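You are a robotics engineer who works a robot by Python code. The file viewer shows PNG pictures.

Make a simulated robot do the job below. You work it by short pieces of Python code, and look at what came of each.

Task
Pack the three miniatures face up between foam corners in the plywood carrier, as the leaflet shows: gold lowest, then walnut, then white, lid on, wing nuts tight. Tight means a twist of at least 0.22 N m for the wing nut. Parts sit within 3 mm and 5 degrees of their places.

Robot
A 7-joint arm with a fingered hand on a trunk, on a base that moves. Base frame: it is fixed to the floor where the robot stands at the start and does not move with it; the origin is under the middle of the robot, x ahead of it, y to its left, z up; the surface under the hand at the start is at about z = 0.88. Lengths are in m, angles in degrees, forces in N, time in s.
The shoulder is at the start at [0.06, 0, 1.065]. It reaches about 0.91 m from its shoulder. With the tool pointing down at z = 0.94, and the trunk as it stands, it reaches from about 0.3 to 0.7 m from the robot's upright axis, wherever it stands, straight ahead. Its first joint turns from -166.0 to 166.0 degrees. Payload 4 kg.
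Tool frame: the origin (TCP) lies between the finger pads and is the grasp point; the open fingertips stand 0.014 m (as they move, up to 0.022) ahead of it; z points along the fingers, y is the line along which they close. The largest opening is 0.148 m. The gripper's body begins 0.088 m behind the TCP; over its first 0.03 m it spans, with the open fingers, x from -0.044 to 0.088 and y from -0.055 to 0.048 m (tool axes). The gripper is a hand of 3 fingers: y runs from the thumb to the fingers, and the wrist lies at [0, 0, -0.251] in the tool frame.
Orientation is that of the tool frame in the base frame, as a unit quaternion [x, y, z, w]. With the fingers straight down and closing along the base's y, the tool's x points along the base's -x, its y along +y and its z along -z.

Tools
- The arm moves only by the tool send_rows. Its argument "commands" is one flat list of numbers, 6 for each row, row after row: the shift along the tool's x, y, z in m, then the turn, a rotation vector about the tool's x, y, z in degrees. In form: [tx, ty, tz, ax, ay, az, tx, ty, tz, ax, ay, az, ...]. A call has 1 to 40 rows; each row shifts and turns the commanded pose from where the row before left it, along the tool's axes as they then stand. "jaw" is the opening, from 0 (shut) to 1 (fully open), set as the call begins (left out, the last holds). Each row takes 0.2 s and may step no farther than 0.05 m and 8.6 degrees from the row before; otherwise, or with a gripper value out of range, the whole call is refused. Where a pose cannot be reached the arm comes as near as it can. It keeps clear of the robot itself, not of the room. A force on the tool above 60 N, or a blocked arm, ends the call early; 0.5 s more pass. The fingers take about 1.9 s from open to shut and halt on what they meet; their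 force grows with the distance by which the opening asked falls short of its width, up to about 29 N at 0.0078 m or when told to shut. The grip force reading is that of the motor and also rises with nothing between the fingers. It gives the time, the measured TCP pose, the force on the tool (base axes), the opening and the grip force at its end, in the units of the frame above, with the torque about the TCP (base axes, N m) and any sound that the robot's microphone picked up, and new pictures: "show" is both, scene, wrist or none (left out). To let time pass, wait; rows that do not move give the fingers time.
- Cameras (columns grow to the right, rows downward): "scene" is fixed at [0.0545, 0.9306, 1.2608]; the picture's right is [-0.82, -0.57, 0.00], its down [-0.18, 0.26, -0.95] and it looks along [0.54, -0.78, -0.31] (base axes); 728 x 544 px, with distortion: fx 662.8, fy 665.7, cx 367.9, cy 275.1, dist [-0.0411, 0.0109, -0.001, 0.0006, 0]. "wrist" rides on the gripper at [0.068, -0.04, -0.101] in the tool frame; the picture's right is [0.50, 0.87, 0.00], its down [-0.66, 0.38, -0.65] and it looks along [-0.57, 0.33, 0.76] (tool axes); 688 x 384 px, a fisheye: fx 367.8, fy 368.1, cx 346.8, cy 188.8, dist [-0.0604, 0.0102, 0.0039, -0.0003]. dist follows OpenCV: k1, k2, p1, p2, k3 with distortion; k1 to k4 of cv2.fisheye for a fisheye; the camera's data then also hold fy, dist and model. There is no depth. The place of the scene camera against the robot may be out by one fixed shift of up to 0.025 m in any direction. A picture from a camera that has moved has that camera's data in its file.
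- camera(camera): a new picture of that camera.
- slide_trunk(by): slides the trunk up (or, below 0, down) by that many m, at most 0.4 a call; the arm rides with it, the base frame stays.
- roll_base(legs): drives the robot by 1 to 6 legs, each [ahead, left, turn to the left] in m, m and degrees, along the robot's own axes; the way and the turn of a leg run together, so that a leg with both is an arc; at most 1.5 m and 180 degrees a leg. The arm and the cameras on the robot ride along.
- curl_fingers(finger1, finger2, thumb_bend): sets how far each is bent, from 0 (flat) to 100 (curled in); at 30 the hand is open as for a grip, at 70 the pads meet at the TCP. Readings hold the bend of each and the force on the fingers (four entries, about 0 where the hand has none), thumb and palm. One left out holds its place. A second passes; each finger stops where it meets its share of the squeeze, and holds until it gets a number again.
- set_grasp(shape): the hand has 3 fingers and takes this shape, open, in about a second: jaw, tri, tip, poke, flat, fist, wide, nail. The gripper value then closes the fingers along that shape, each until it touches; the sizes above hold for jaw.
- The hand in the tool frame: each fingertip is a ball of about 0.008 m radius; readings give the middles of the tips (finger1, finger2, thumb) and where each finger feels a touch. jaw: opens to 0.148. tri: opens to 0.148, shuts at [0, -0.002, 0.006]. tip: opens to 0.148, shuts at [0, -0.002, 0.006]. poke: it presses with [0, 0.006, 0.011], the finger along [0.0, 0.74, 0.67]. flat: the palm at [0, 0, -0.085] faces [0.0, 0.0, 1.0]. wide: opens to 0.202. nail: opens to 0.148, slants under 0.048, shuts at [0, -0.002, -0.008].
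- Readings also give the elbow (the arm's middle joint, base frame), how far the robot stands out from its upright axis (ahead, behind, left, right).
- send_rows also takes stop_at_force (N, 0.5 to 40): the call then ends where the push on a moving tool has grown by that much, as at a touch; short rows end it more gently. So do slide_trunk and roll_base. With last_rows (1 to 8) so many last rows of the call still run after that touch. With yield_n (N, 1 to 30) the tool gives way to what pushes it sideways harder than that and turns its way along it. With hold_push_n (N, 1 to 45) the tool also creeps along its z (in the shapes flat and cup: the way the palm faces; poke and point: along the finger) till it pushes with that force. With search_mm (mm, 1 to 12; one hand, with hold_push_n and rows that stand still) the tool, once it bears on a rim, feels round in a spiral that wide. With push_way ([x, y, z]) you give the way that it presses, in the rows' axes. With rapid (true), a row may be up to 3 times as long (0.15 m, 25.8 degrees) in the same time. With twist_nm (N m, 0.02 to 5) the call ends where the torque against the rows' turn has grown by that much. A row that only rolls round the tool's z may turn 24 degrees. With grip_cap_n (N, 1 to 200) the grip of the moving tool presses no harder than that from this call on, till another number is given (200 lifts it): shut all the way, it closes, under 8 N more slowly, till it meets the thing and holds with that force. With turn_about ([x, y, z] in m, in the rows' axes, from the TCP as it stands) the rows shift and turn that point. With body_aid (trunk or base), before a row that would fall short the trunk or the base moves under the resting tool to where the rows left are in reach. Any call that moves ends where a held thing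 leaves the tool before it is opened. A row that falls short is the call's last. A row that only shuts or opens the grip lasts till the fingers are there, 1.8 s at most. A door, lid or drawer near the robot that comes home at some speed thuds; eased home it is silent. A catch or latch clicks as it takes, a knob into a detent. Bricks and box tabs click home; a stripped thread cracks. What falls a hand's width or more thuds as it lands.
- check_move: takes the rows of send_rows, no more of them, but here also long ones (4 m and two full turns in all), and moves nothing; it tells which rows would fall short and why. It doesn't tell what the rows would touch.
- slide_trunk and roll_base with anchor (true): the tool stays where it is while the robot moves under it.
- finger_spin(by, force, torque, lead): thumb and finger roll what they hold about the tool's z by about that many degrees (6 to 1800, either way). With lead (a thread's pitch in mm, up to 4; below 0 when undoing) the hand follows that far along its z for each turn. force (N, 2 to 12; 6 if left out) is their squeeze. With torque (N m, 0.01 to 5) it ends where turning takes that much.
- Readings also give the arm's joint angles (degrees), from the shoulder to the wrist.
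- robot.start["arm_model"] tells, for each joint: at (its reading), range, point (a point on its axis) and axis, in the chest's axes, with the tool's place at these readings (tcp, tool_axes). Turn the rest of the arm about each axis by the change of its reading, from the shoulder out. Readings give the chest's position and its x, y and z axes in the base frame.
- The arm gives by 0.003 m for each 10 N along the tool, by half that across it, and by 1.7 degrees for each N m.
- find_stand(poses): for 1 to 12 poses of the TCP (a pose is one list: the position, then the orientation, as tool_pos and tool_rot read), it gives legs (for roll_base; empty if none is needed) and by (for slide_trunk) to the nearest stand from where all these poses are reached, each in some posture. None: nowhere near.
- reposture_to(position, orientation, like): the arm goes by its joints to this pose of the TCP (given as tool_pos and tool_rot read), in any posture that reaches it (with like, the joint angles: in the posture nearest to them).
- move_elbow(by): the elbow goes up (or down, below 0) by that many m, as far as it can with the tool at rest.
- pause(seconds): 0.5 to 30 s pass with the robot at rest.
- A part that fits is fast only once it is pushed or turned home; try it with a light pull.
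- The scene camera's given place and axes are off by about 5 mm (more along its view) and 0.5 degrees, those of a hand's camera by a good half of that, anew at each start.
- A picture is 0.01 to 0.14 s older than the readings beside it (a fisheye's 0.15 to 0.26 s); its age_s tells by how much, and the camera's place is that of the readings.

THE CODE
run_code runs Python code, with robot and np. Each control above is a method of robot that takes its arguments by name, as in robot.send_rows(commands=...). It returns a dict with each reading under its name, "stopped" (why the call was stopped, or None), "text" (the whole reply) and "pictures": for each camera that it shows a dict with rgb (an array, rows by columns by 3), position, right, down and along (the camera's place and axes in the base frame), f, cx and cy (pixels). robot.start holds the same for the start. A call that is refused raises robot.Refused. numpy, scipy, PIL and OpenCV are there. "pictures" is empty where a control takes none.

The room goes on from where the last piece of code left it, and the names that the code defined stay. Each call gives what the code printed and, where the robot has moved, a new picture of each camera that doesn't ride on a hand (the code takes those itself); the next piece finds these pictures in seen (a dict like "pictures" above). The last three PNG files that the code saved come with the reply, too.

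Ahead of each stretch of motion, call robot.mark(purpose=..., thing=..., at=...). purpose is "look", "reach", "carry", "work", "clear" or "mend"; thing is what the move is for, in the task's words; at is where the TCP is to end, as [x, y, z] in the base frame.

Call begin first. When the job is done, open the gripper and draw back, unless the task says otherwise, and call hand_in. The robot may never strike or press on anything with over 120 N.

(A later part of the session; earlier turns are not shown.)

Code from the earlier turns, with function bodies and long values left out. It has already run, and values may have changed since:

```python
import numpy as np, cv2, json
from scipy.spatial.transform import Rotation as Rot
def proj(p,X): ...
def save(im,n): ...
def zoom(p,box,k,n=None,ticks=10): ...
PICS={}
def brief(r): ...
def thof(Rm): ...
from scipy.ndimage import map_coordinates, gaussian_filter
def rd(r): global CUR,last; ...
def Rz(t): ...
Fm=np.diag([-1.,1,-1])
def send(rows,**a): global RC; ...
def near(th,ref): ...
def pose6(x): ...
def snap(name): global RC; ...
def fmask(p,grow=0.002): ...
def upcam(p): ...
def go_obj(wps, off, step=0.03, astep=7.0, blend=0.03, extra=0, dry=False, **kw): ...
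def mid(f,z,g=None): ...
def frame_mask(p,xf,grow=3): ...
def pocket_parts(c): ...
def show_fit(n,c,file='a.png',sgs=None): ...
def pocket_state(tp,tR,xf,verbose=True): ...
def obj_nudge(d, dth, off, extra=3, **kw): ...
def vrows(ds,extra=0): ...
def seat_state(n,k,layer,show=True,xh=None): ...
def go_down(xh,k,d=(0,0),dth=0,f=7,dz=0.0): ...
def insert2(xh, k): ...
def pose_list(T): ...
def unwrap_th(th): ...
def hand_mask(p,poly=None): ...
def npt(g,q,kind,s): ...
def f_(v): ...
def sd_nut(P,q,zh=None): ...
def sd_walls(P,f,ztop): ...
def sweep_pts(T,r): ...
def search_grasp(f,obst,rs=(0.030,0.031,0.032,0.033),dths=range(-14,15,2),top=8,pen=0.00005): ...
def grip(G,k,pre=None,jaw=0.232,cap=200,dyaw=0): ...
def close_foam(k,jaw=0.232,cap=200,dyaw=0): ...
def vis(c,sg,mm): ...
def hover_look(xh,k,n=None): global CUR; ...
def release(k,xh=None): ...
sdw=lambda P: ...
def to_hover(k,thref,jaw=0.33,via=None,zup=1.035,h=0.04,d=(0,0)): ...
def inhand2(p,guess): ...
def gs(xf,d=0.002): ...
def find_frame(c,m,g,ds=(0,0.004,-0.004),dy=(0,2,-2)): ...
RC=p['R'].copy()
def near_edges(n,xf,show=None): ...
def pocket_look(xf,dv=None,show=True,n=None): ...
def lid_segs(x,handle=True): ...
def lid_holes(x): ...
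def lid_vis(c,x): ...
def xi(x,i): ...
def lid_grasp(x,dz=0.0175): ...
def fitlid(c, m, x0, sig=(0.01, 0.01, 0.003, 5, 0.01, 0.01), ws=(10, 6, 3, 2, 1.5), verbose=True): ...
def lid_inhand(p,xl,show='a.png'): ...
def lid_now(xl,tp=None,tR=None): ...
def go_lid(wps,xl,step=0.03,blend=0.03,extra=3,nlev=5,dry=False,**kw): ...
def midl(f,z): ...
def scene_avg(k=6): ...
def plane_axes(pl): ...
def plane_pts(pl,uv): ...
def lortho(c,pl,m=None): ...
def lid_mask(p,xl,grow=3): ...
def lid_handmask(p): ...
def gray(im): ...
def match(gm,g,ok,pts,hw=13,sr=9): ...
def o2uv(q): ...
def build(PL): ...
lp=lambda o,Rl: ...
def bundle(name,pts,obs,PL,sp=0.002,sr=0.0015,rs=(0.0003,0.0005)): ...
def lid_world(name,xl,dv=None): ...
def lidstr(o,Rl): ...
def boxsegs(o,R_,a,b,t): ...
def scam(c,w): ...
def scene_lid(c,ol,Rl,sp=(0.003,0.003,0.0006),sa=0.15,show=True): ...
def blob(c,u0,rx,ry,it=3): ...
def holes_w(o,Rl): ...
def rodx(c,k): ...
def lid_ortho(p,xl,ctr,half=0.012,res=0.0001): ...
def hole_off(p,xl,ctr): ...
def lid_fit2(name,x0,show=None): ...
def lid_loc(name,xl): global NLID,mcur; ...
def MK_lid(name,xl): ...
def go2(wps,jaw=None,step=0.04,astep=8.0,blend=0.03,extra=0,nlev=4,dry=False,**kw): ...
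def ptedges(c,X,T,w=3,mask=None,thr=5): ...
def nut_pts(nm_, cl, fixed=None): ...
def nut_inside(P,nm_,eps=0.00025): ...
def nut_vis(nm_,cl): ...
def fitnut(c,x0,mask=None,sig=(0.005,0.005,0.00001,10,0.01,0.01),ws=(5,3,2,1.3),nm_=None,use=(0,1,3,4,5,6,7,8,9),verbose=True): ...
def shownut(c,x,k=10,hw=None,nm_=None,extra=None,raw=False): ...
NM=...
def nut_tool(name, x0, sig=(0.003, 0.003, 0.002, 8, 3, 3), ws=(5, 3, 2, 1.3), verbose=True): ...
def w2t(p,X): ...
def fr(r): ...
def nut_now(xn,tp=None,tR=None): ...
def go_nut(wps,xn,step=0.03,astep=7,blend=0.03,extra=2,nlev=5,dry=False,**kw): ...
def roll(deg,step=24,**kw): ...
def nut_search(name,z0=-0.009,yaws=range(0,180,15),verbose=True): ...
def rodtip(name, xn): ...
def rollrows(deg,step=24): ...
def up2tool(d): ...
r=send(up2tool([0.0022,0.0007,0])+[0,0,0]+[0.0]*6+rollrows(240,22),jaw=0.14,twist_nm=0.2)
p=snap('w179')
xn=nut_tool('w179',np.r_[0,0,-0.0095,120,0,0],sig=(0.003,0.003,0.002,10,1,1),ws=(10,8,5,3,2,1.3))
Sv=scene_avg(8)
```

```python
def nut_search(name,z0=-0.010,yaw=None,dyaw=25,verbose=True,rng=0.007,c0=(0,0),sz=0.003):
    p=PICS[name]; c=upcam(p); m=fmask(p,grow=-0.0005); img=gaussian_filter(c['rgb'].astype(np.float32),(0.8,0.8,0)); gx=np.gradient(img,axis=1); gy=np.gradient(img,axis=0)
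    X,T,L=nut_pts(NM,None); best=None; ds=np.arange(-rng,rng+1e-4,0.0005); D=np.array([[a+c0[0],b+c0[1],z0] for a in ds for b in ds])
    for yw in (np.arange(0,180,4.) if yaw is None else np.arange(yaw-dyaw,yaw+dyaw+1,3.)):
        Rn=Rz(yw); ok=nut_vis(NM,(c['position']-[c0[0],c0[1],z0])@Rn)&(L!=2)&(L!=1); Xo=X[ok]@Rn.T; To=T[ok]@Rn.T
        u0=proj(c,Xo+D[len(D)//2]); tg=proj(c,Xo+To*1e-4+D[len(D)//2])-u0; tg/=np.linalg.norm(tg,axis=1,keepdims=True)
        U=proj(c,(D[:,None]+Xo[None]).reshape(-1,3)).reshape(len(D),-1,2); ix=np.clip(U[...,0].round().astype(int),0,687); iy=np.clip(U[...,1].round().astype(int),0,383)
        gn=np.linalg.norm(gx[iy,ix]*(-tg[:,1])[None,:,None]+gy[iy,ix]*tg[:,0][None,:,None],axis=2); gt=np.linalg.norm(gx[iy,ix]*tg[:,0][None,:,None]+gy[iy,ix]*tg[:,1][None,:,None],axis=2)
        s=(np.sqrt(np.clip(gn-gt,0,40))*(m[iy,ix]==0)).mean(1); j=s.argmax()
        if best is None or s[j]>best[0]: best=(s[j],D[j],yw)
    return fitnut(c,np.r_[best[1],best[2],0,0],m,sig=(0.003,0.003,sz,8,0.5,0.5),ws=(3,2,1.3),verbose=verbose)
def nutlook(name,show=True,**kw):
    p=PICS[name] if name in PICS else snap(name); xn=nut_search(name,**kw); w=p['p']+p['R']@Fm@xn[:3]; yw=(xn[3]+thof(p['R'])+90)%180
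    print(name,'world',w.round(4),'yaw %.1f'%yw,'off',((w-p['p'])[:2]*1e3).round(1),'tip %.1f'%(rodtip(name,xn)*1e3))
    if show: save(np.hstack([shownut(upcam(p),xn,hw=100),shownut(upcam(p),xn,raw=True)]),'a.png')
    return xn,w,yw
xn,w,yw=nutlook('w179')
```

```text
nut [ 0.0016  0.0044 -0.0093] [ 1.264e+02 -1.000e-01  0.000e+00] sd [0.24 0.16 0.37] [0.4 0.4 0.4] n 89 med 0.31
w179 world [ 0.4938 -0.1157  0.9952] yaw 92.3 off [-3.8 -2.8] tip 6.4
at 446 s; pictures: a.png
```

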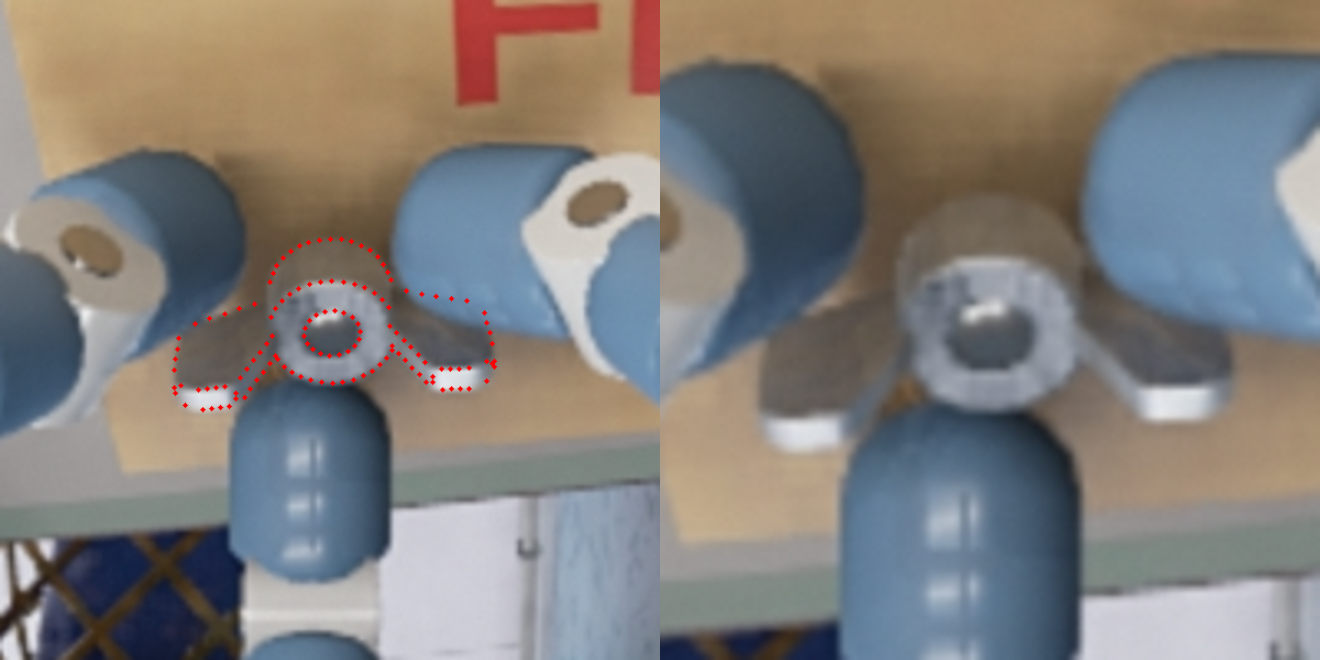

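```python
TH=[-304.2]   # unwrapped thumb azimuth
def th_now():
    TH[0]=near(thof(RC),TH[0]); return TH[0]
def back(th_to,d=(0,0,0),jaw=0.33,extra=1):
    deg=th_now()-th_to    # below 0: counter-clockwise
    rows=list(RC.T@np.array(d,float))+[0,0,0]+[0.0]*6+rollrows(deg,23.5)+[0.0]*6*extra
    r=send(rows,jaw=jaw); TH[0]=th_to; th_now(); brief(r); return r
def drive(th_to,d=(0,0,0),jaw=0.14,twist=0.2,step=23.5,first=True):
    for i in range(4):
        th0=th_now(); deg=th0-th_to
        rows=(list(RC.T@np.array(d,float))+[0,0,0]+[0.0]*6 if i==0 and first else [])+rollrows(deg,step)
        j7=last['joint angles'][6]; r=send(rows,twist_nm=twist,**({'jaw':jaw} if i==0 and first else {}))
        TH[0]=th0-(r['joint angles'][6]-j7)*1.1; th_now(); brief(r)
        if not(r['stopped'] and 'left the tool' in r['stopped']) or TH[0]-th_to<25: break
    return r
def wedge(yaw,near_th): return near_th+((yaw-90-near_th+30)%60-30)
ths=wedge(yw,-55); print(ths)
r=back(ths,d=(-0.003,-0.0022,-0.0005))
xn,w,yw=nutlook('w180',show=False); print(last['joint angles'])
a=shownut(upcam(PICS['w180']),xn,hw=100)
if np.hypot(*xn[:2])<0.005 and abs(wedge(yw,ths)-ths)<12:
    r=drive(ths-300); fr(r); print(TH,r['joint angles']); xn,w,yw=nutlook('w181',show=False)
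    save(np.hstack([a,shownut(upcam(PICS['w181']),xn,hw=100)]),'a.png')
Sv=scene_avg(8); zoom(Sv,(470,185,550,245),14,'b.png');
```

```text
-57.72015265236212
t 449.3 stop None pos [0.4949, -0.1161, 1.0024] th -57.70 z [-4.4e-03  8.0e-04 -1.0e+00] F [0.1, -0.1, 0.7] T [-0.01, 0.02, 0.04] gap 0.0481 gf 0.1
nut [ 0.0031  0.0031 -0.0098] [59.9  0.2  0.1] sd [0.31 0.2  0.46] [0.2 0.3 0.3] n 104 med 0.22
w180 world [ 0.4959 -0.1136  0.9933] yaw 92.4 off [0.9 4.3] tip 1.8
[36.0, 19.9, 12.2, 115.1, -5.8, 45.7, -143.0]
t 453.9 stop None pos [0.4952, -0.1151, 1.0038] th 1.78 z [ 0.0057 -0.0027 -1.    ] F [-0.7, 2.5, 1.2] T [-0.02, -0.01, 0.05] gap 0.0212 gf 1.3
{'mean force': None, 'finger forces': [0.9, 0.5, 0.0, 0.0, 2.4, 0.0], 'fingertips': [[0.0121, 0.0074, 0.0047], [-0.0132, 0.0075, 0.0038], [0.0001, -0.0165, 0.0058]], 'touch': [[0.0074, 0.0028, 0.007], [-0.0064, 0.0094, 0.0038], [0.006, -0.0137, 0.0047]]}
[np.float64(-357.720284724241)] [-16.8, 27.5, -51.4, 115.5, 28.2, 49.8, 128.0]
nut [-0.      0.0008 -0.0105] [62.2  0.5  0.1] sd [0.41 0.28 0.67] [0.3 0.4 0.4] n 62 med 0.39
w181 world [ 0.4942 -0.1143  0.9933] yaw 154.0 off [-0.7 -0. ] tip 6.4
at 454 s; pictures: scene, a.png, b.png
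```

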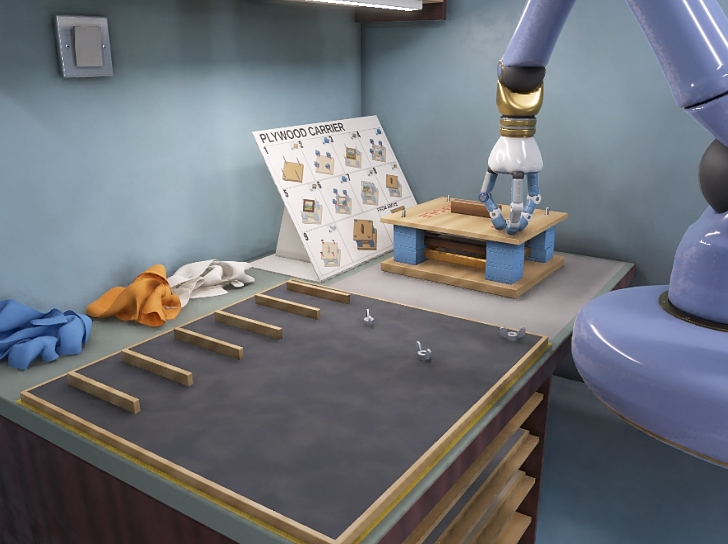

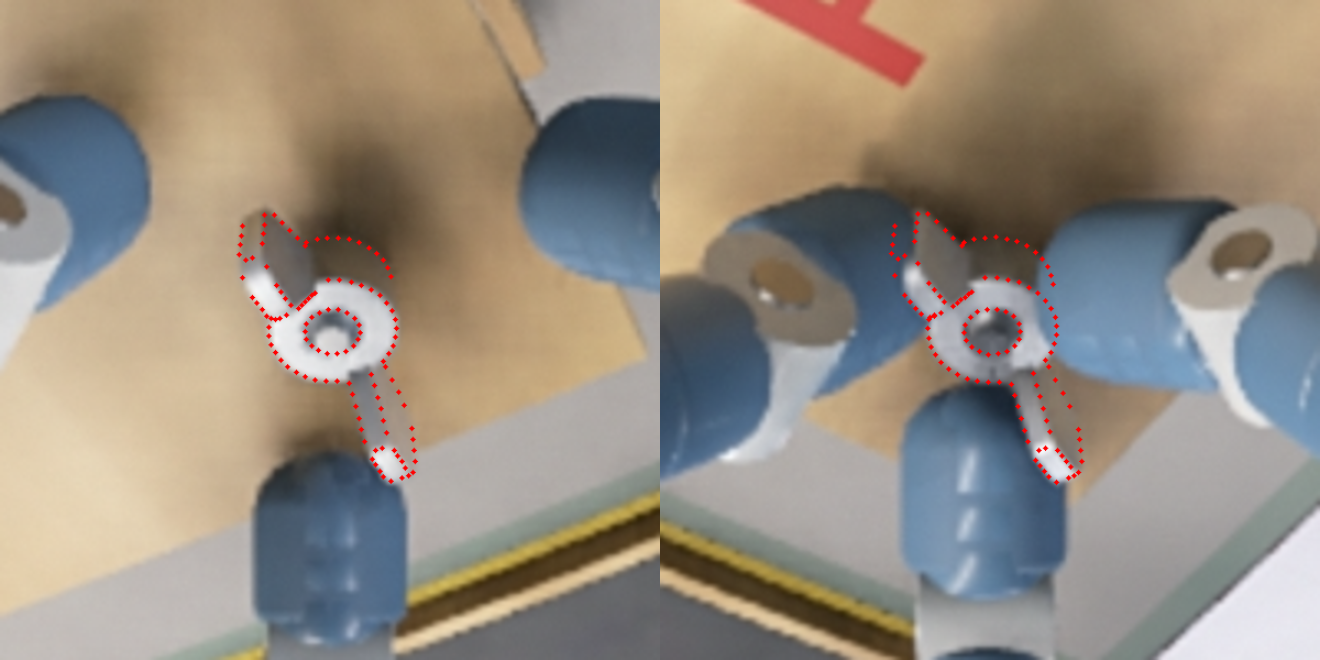

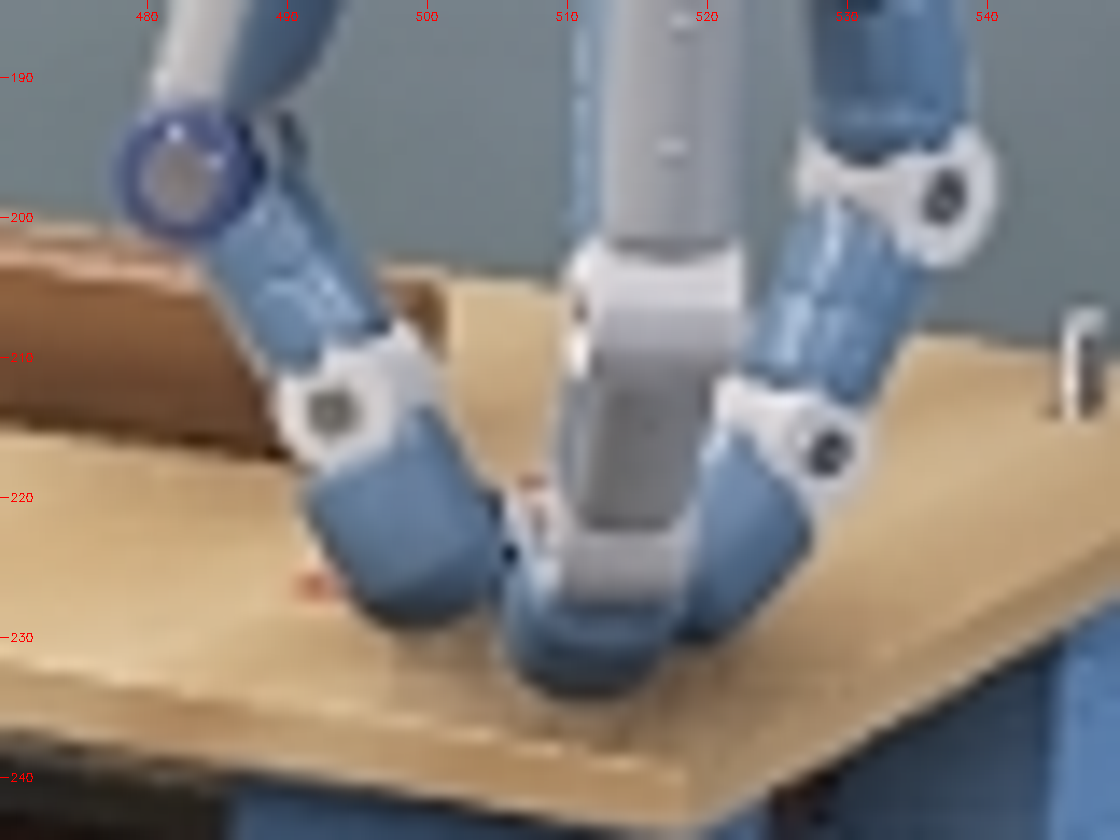

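```python
ths=wedge(yw,-55); print(ths)
r=back(ths,d=(0,0.0005,-0.0003))
xn,w,yw=nutlook('w182',show=False); print(last['joint angles'])
a=shownut(upcam(PICS['w182']),xn,hw=100)
if np.hypot(*xn[:2])<0.005 and abs(wedge(yw,ths)-ths)<12:
    r=drive(ths-300); fr(r); print(TH,r['joint angles']); xn,w,yw=nutlook('w183',show=False)
    save(np.hstack([a,shownut(upcam(PICS['w183']),xn,hw=100)]),'a.png')
Sv=scene_avg(8); zoom(Sv,(470,185,550,245),14,'b.png');
```

```text
-55.97194660370309
t 458.1 stop None pos [0.4944, -0.1164, 1.0042] th -55.67 z [-0.0025  0.0013 -1.    ] F [-0.4, 0.8, 0.4] T [0.02, 0.04, -0.01] gap 0.0468 gf 0.0
nut [ 0.0023  0.002  -0.0105] [126.5  -0.6   0.5] sd [0.19 0.12 0.29] [0.3 0.3 0.3] n 112 med 0.26
w182 world [ 0.4958 -0.1144  0.9932] yaw 160.9 off [0.7 3. ] tip 2.8
[36.6, 19.8, 13.0, 115.1, -6.2, 45.9, -144.5]
t 462.1 stop None pos [0.4945, -0.1165, 1.0043] th 3.73 z [ 0.0027  0.0029 -1.    ] F [1.6, -0.6, -0.5] T [-0.01, 0.01, 0.01] gap 0.02 gf 0.0
{'mean force': None, 'finger forces': [1.8, 0.0, 0.0, 0.0, 0.0, 0.1], 'fingertips': [[0.0154, 0.0091, 0.0055], [-0.0158, 0.0093, 0.0057], [-0.0008, -0.0171, 0.0055]], 'touch': [[0.0098, 0.0129, 0.0049], None, None]}
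[np.float64(-355.97196349506373)] [-15.9, 27.3, -50.6, 115.3, 27.8, 49.9, 126.0]
nut [ 0.0015  0.0011 -0.0108] [123.6  -0.    0.2] sd [0.29 0.18 0.44] [0.4 0.4 0.3] n 88 med 0.28
w183 world [ 0.4943 -0.1144  0.9917] yaw 37.5 off [-1.1  1.4] tip 6.4
at 462 s; pictures: scene, a.png, b.png
```

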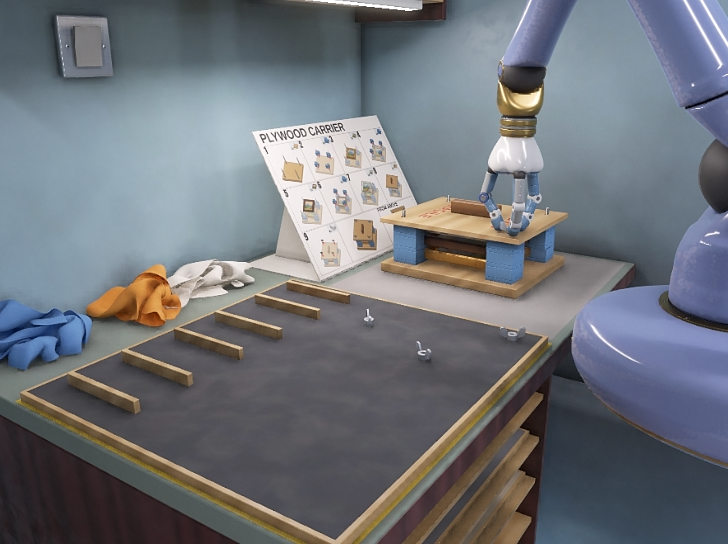

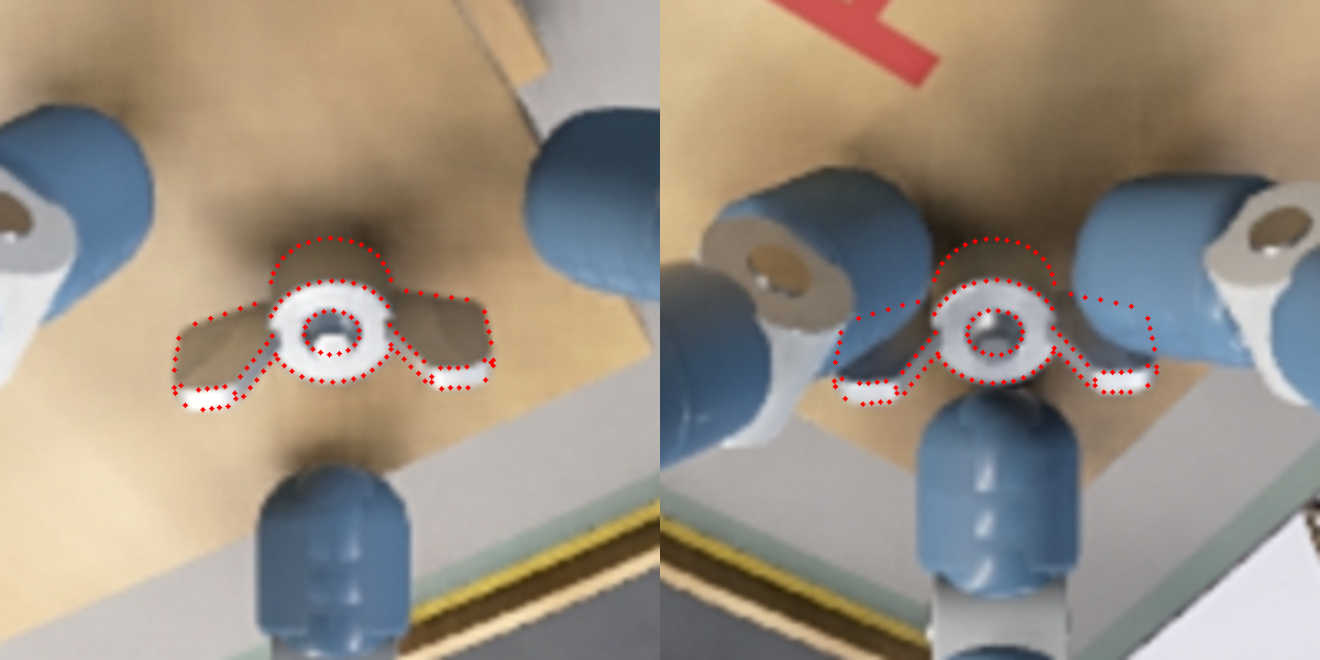

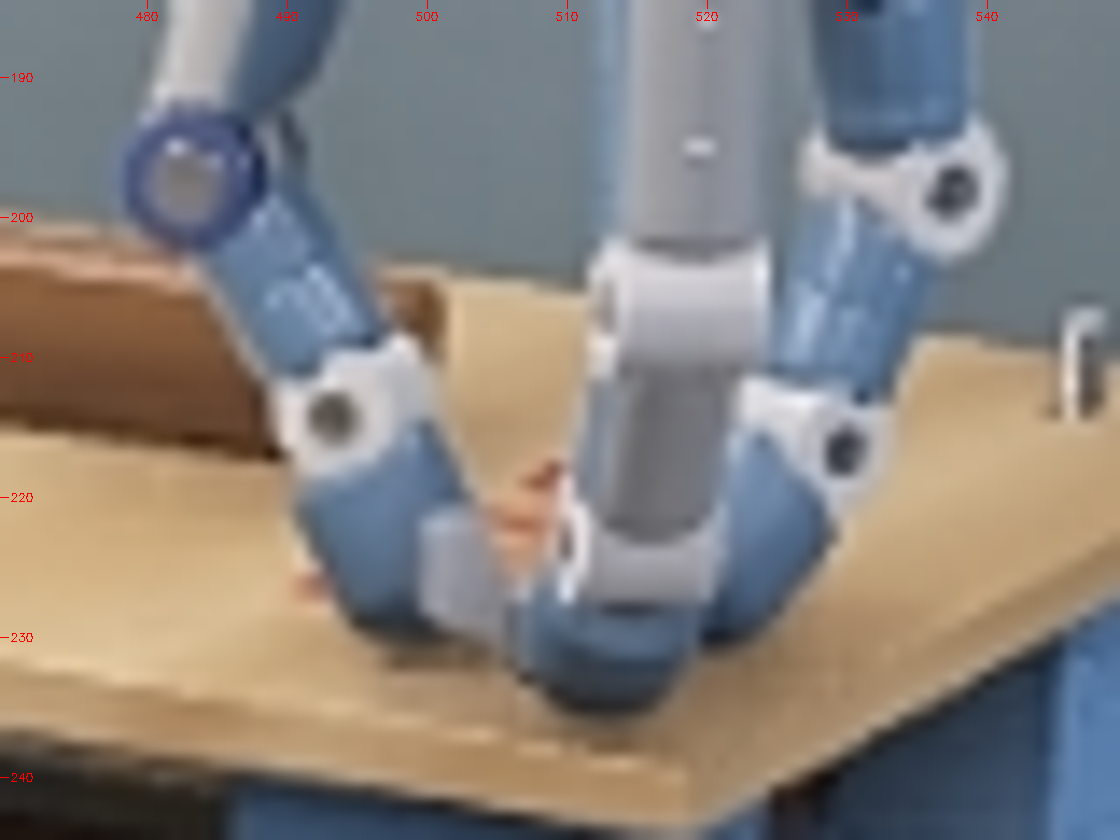

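```python
ths=wedge(yw,-55); print(ths)
r=back(ths,d=(-0.0003,0.0008,-0.0003))
xn,w,yw=nutlook('w184',show=False); print(last['joint angles'])
a=shownut(upcam(PICS['w184']),xn,hw=100)
if np.hypot(*xn[:2])<0.005 and abs(wedge(yw,ths)-ths)<12:
    r=drive(ths-300,twist=0.14); fr(r); print(TH,r['joint angles']); print(r['text'].split('\n')[-1]); xn,w,yw=nutlook('w185',show=False)
    save(np.hstack([a,shownut(upcam(PICS['w185']),xn,hw=100)]),'a.png')
Sv=scene_avg(8); zoom(Sv,(470,185,550,245),14,'b.png');
```

```text
-52.484412775896374
t 466.1 stop None pos [0.4946, -0.1157, 1.0041] th -52.44 z [ 6.0e-04 -1.9e-03 -1.0e+00] F [-0.1, 0.1, -0.3] T [-0.02, 0.01, -0.01] gap 0.0486 gf 0.0
nut [ 0.0016  0.0012 -0.0122] [-1.7 -0.1 -0.4] sd [0.31 0.18 0.47] [0.2 0.3 0.3] n 103 med 0.20
w184 world [ 0.4968 -0.114   0.9905] yaw 36.1 off [0.5 1.9] tip 4.0
[37.3, 19.7, 14.0, 115.4, -6.6, 45.5, -147.3]
t 470.6 stop None pos [0.4928, -0.1152, 1.0045] th 7.13 z [ 0.0045 -0.004  -1.    ] F [-2.5, 0.8, -0.4] T [0.01, 0.03, 0.06] gap 0.0206 gf 0.2
{'mean force': None, 'finger forces': [0.0, 2.4, 0.1, 0.0, 0.0, 0.0], 'fingertips': [[0.0153, 0.0093, 0.006], [-0.0175, 0.0081, 0.0065], [0.0, -0.0178, 0.0053]], 'touch': [None, [-0.0165, 0.0029, 0.0062], None]}
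[np.float64(-352.484313210966)] [-15.4, 26.5, -49.5, 115.8, 26.3, 49.2, 124.0]
chest axes: [[1.0, -0.0016, 0.0002], [0.0016, 1.0, -0.0001], [-0.0002, 0.0001, 1.0]]
nut [ 0.0001 -0.0012 -0.0119] [13.8 -0.3 -0.2] sd [0.42 0.25 0.69] [0.2 0.3 0.4] n 77 med 0.26
w185 world [ 0.4934 -0.1136  0.9911] yaw 110.9 off [1.2 0.2] tip 6.4
at 471 s; pictures: scene, a.png, b.png
```

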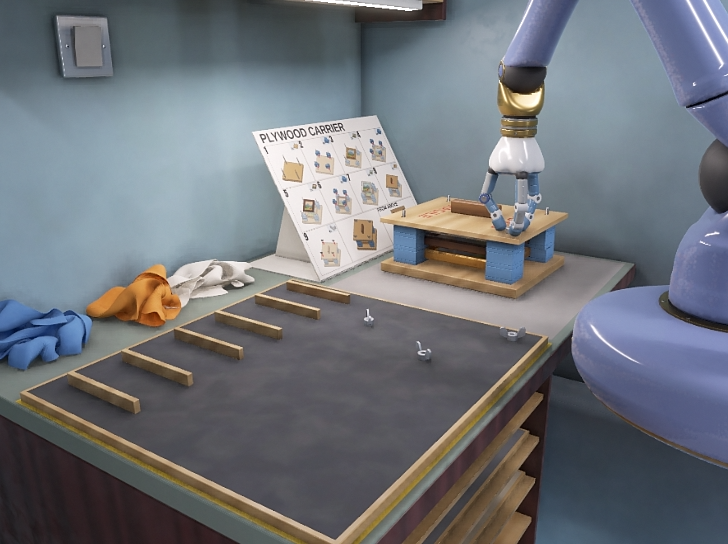

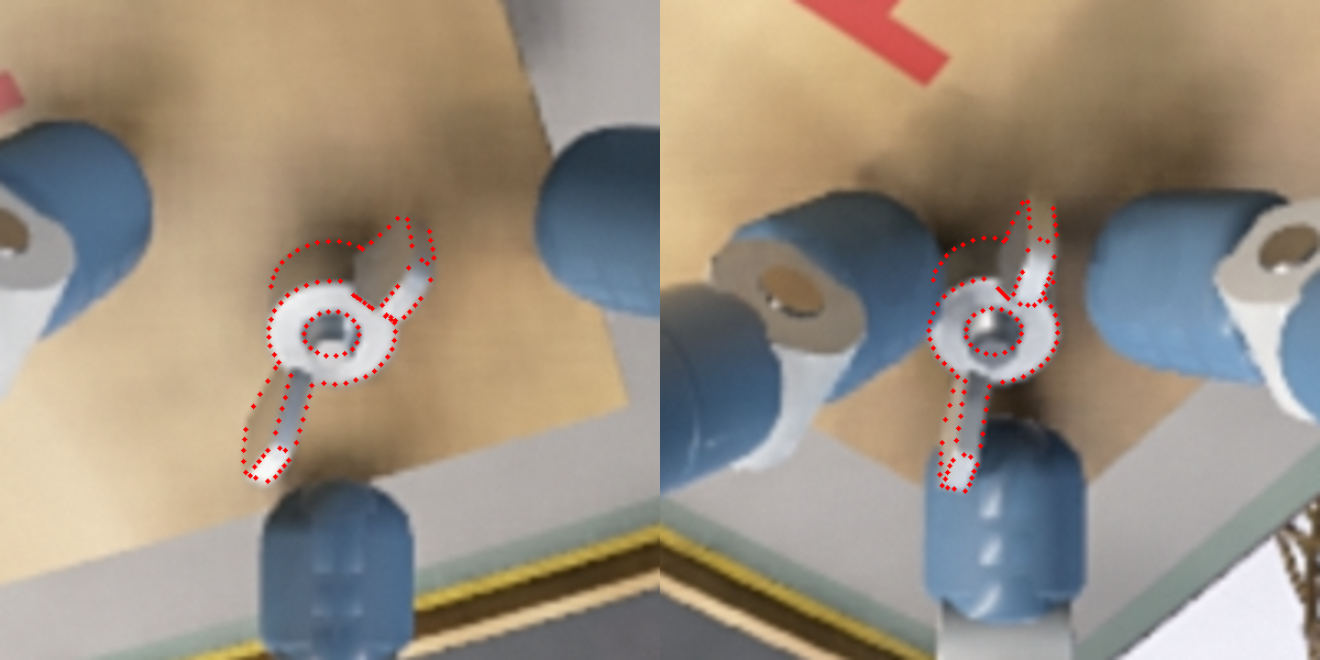

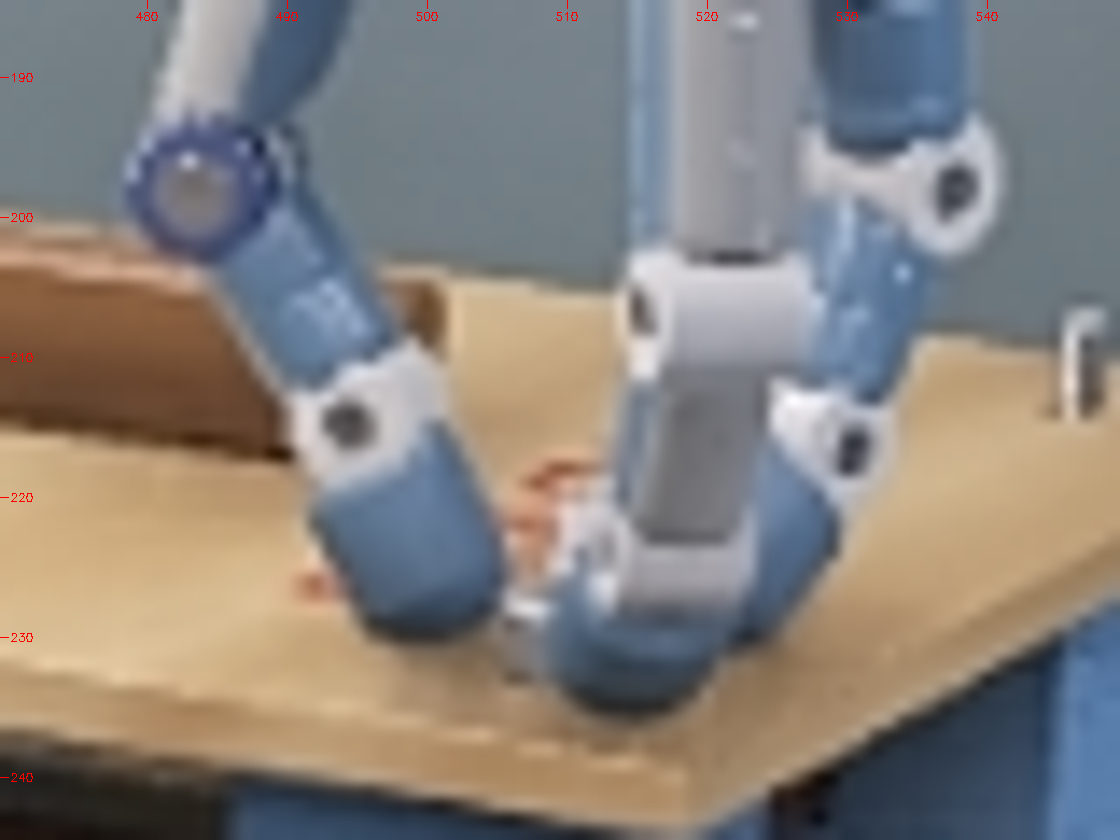

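```python
def couple_th(yaw,near_th,phi=52): return near_th+((yaw-90+phi-near_th+30)%60-30)
def couple_pt(xn,r_=0.0165,phi=52):
    # the idle finger is the one whose azimuth lies nearest to the wings' direction + phi - 90
    az=min((-90,30,150),key=lambda a:abs((a-(xn[3]+phi-90)+90)%180-90)); return -0.5*r_*np.array([np.cos(np.radians(az)),np.sin(np.radians(az))]),az
ths=couple_th(yw,-170); print(ths)
r=back(ths,d=(0.0003,0,0))
xn,w,yw=nutlook('w186',show=False); print(last['joint angles']); cp,az=couple_pt(xn); print(cp,az)
a=shownut(upcam(PICS['w186']),xn,hw=100); b=shownut(upcam(PICS['w186']),xn,raw=True); save(np.hstack([a,b]),'a.png')
Sv=scene_avg(8); zoom(Sv,(470,185,550,245),14,'b.png');
```

```text
-167.05966243894778
t 474.0 stop None pos [0.4939, -0.1159, 1.0048] th -166.60 z [ 0.  0. -1.] F [-0.2, 0.6, 0.3] T [0.03, 0.0, 0.03] gap 0.0487 gf 0.0
nut [ 0.0014  0.0027 -0.0133] [11.3 -0.8  0.1] sd [0.34 0.21 0.53] [0.2 0.3 0.3] n 97 med 0.25
w186 world [ 0.4973 -0.1159  0.9911] yaw 114.8 off [ 3.  -0.7] tip 5.0
[18.3, 19.3, -8.4, 115.2, 3.9, 45.6, -42.4]
[ 0.00714471 -0.004125  ] 150
at 474 s; pictures: scene, a.png, b.png
```

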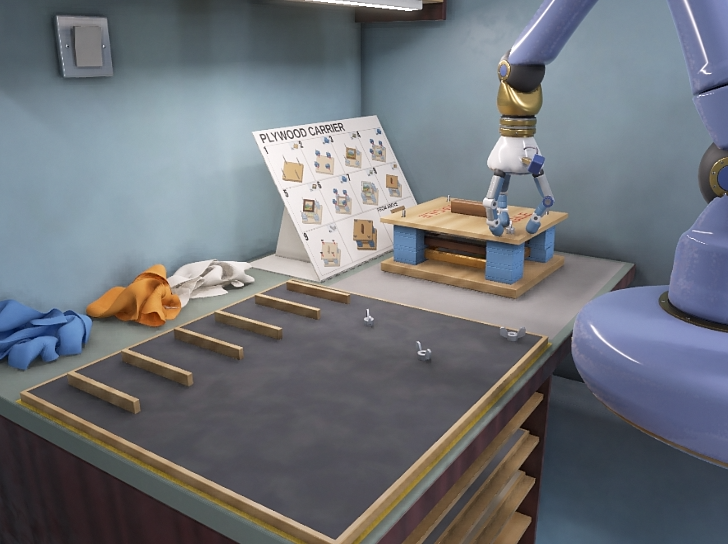

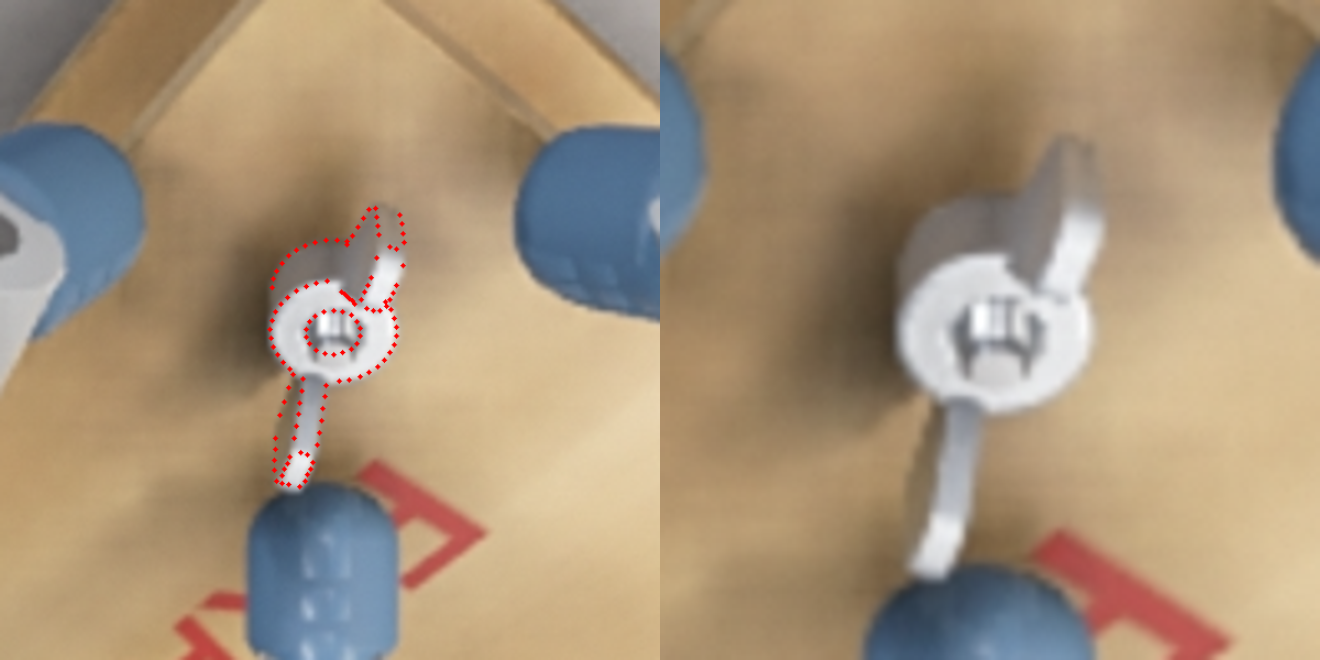

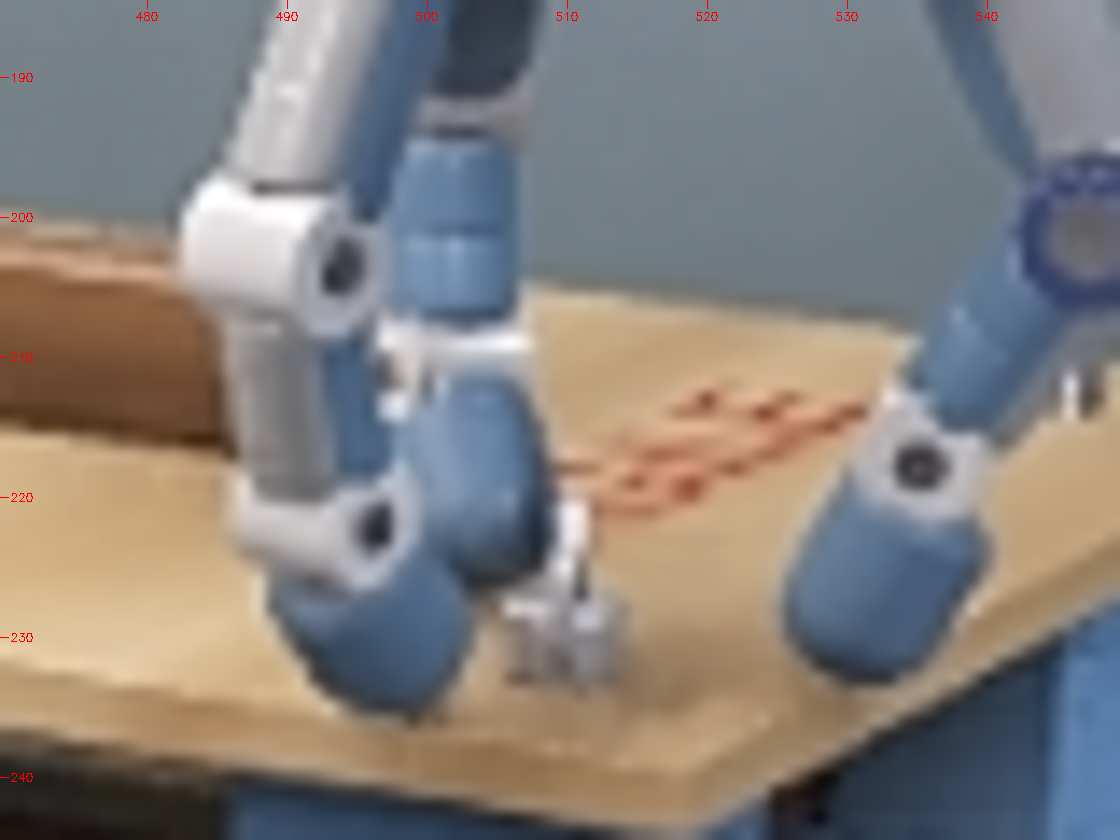

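```python
r=send(up2tool([-0.0054,0.0055,-0.001])+[0,0,0]+[0.0]*6*2,jaw=0.115); brief(r); fr(r)
xn,w,yw=nutlook('w187',show=False,c0=cp,yaw=xn[3],z0=-0.012); a=shownut(upcam(PICS['w187']),xn,hw=100)
def twist(deg,cp,nm_,step=7):
    global RC
    th0=th_now(); j7=last['joint angles'][6]
    r=send(rollrows(deg,step),twist_nm=nm_,turn_about=up2tool([cp[0],cp[1],0])); TH[0]=th0-(r['joint angles'][6]-j7)*1.1; th_now(); brief(r); fr(r); print('hand turned %.0f'%(th0-TH[0])); return r
def nut_torque(r,cp):
    # about the nut's axis, from the wrist sensor
    d=Rot.from_quat(r['tool_rot']).as_matrix()@Fm@np.array([cp[0],cp[1],0]); return r['wrist_torque'][2]-np.cross(d,r['ft_force'])[2]
if np.linalg.norm(xn[:2]-cp)<0.004:
    r=twist(84,cp,0.2); print('about nut',nut_torque(r,cp))
    xn,w,yw=nutlook('w188',show=False,c0=cp,yaw=xn[3]+25,z0=-0.012); save(np.hstack([a,shownut(upcam(PICS['w188']),xn,hw=100)]),'a.png')
Sv=scene_avg(8); zoom(Sv,(470,185,550,245),14,'b.png');
```

```text
t 475.0 stop None pos [0.4991, -0.1091, 1.0037] th -166.93 z [ 0.0016 -0.0012 -1.    ] F [-0.5, -0.3, 0.8] T [-0.01, 0.0, -0.01] gap 0.0219 gf 10.5
{'mean force': [-0.11, 0.06, 0.07], 'finger forces': [0.1, 0.7, 0.0, 0.1, 0.7, 0.0], 'fingertips': [[0.0127, 0.0071, 0.0043], [-0.0132, 0.0079, 0.004], [0.0, -0.0171, 0.005]], 'touch': [None, [-0.011, 0.0026, 0.0069], [-0.0017, -0.0103, 0.0069]]}
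nut [ 0.0074 -0.0028 -0.0121] [ 7.8 -0.6 -0.1] sd [0.47 0.25 0.66] [0.2 0.3 0.4] n 77 med 0.25
w187 world [ 0.4972 -0.1159  0.9904] yaw 111.0 off [-1.  -7.8] tip 5.0
t 477.8 stop None pos [0.5045, -0.118, 1.0033] th 108.76 z [ 0.001  -0.0059 -1.    ] F [-1.7, -0.2, 1.1] T [0.0, 0.04, 0.06] gap 0.0164 gf 0.8
{'mean force': None, 'finger forces': [0.0, 1.2, 0.0, 0.0, 2.0, 0.0], 'fingertips': [[0.0133, 0.0085, 0.0057], [-0.0118, 0.0076, 0.0062], [-0.0003, -0.0177, 0.0063]], 'touch': [None, [-0.0139, 0.0022, 0.0052], [0.0035, -0.0134, 0.006]]}
hand turned 84
about nut 0.05564686131205368
nut [ 0.0063 -0.004  -0.0097] [30.1  0.   0. ] sd [0.57 0.3  0.83] [0.4 0.4 0.4] n 51 med 0.32
w188 world [ 0.4962 -0.1144  0.9932] yaw 49.0 off [-7.2  1.7] tip -0.7
at 478 s; pictures: scene, a.png, b.png
```

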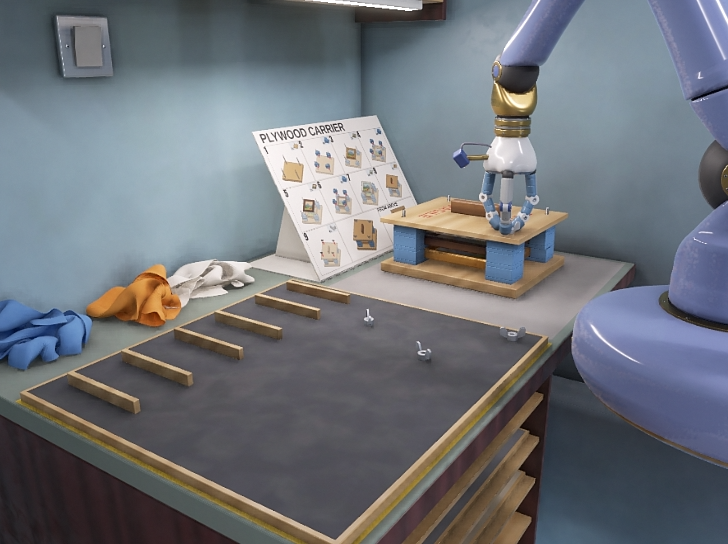

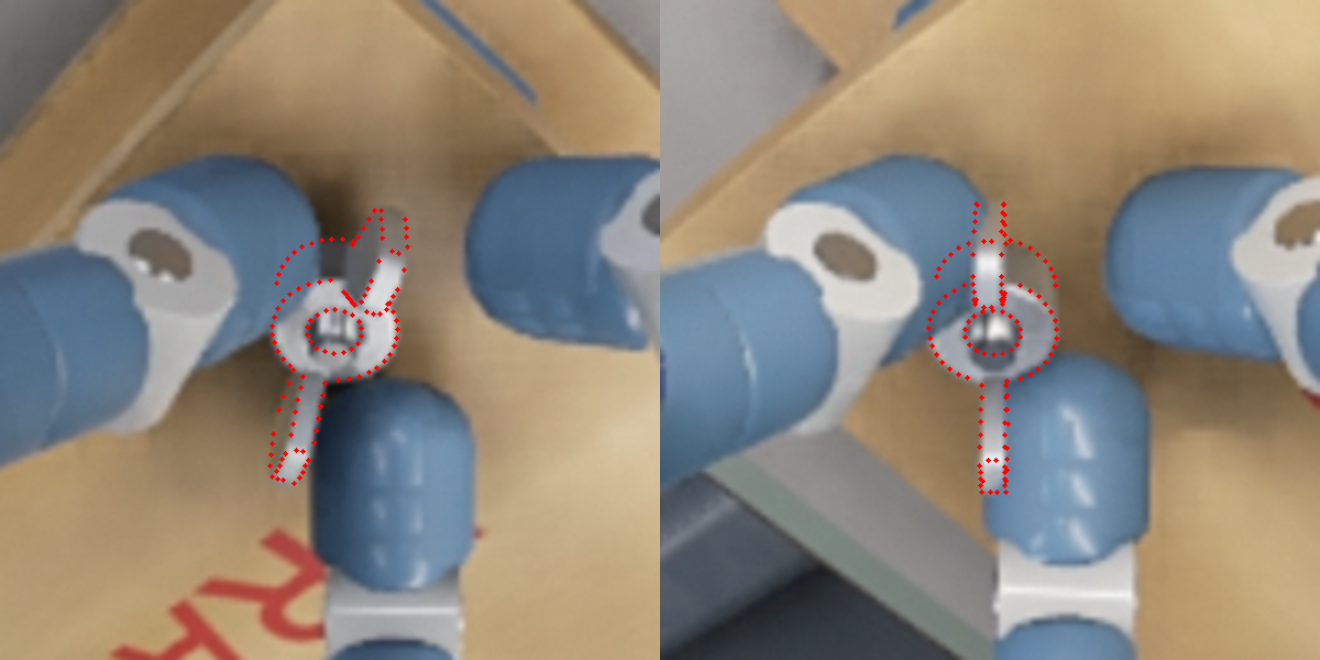

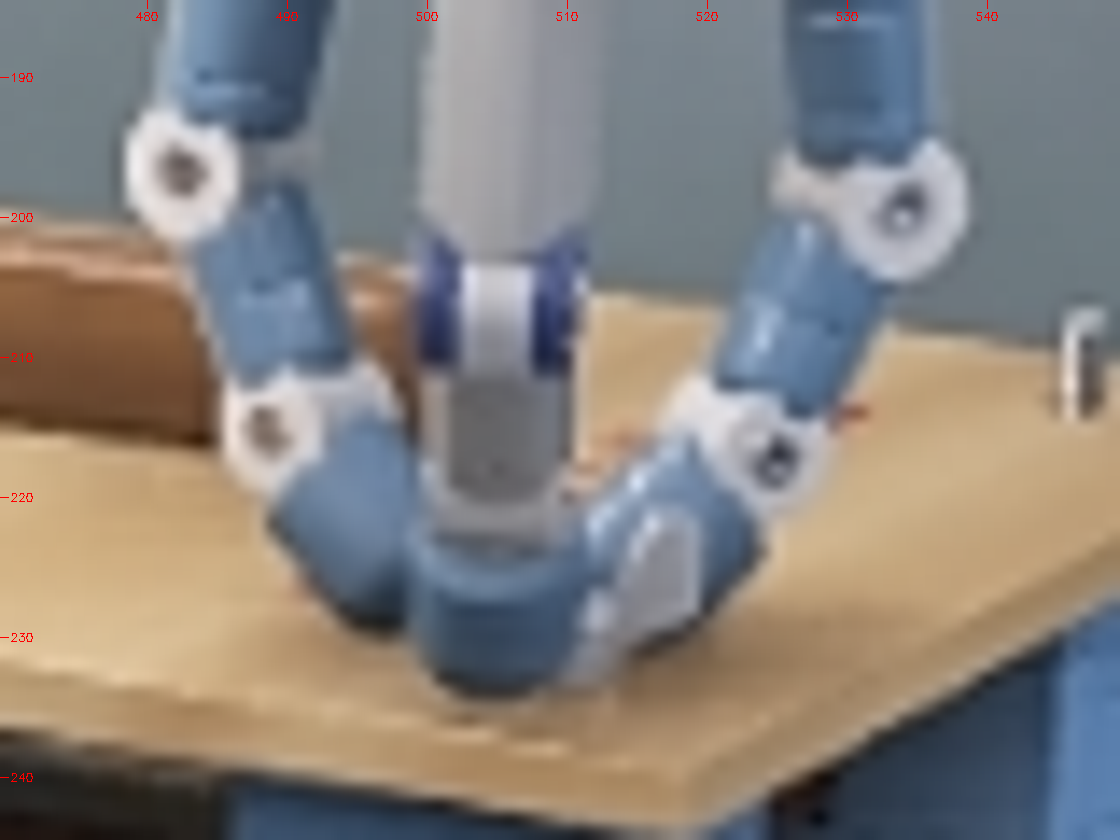

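```python
r=twist(126,cp,0.17,step=9); print('about nut',nut_torque(r,cp),r['joint angles'])
xn,w,yw=nutlook('w189',c0=cp,yaw=xn[3]+5,z0=-0.012)
Sv=scene_avg(8); zoom(Sv,(470,185,550,245),14,'b.png');
```

```text
t 481.1 stop None pos [0.4909, -0.121, 1.0025] th -16.67 z [ 0.0036 -0.0048 -1.    ] F [-2.3, 1.6, 0.7] T [-0.01, -0.02, 0.13] gap 0.0153 gf 0.4
{'mean force': None, 'finger forces': [0.0, 4.9, 0.1, 0.0, 4.7, 0.1], 'fingertips': [[0.0116, 0.0072, 0.0056], [-0.0097, 0.0115, 0.0056], [-0.0003, -0.0177, 0.0063]], 'touch': [None, [-0.0177, 0.0107, 0.001], [0.0026, -0.015, 0.0058]]}
hand turned 126
about nut 0.1073777573440392 [-19.1, 29.6, -56.0, 115.7, 31.8, 51.0, 142.2]
nut [ 0.0076 -0.0014 -0.0109] [29.6 -0.4 -0.1] sd [0.55 0.29 0.81] [0.2 0.4 0.4] n 65 med 0.34
w189 world [ 0.4958 -0.1135  0.992 ] yaw 103.1 off [3.5 6.8] tip 6.4
at 481 s; pictures: scene, a.png, b.png
```

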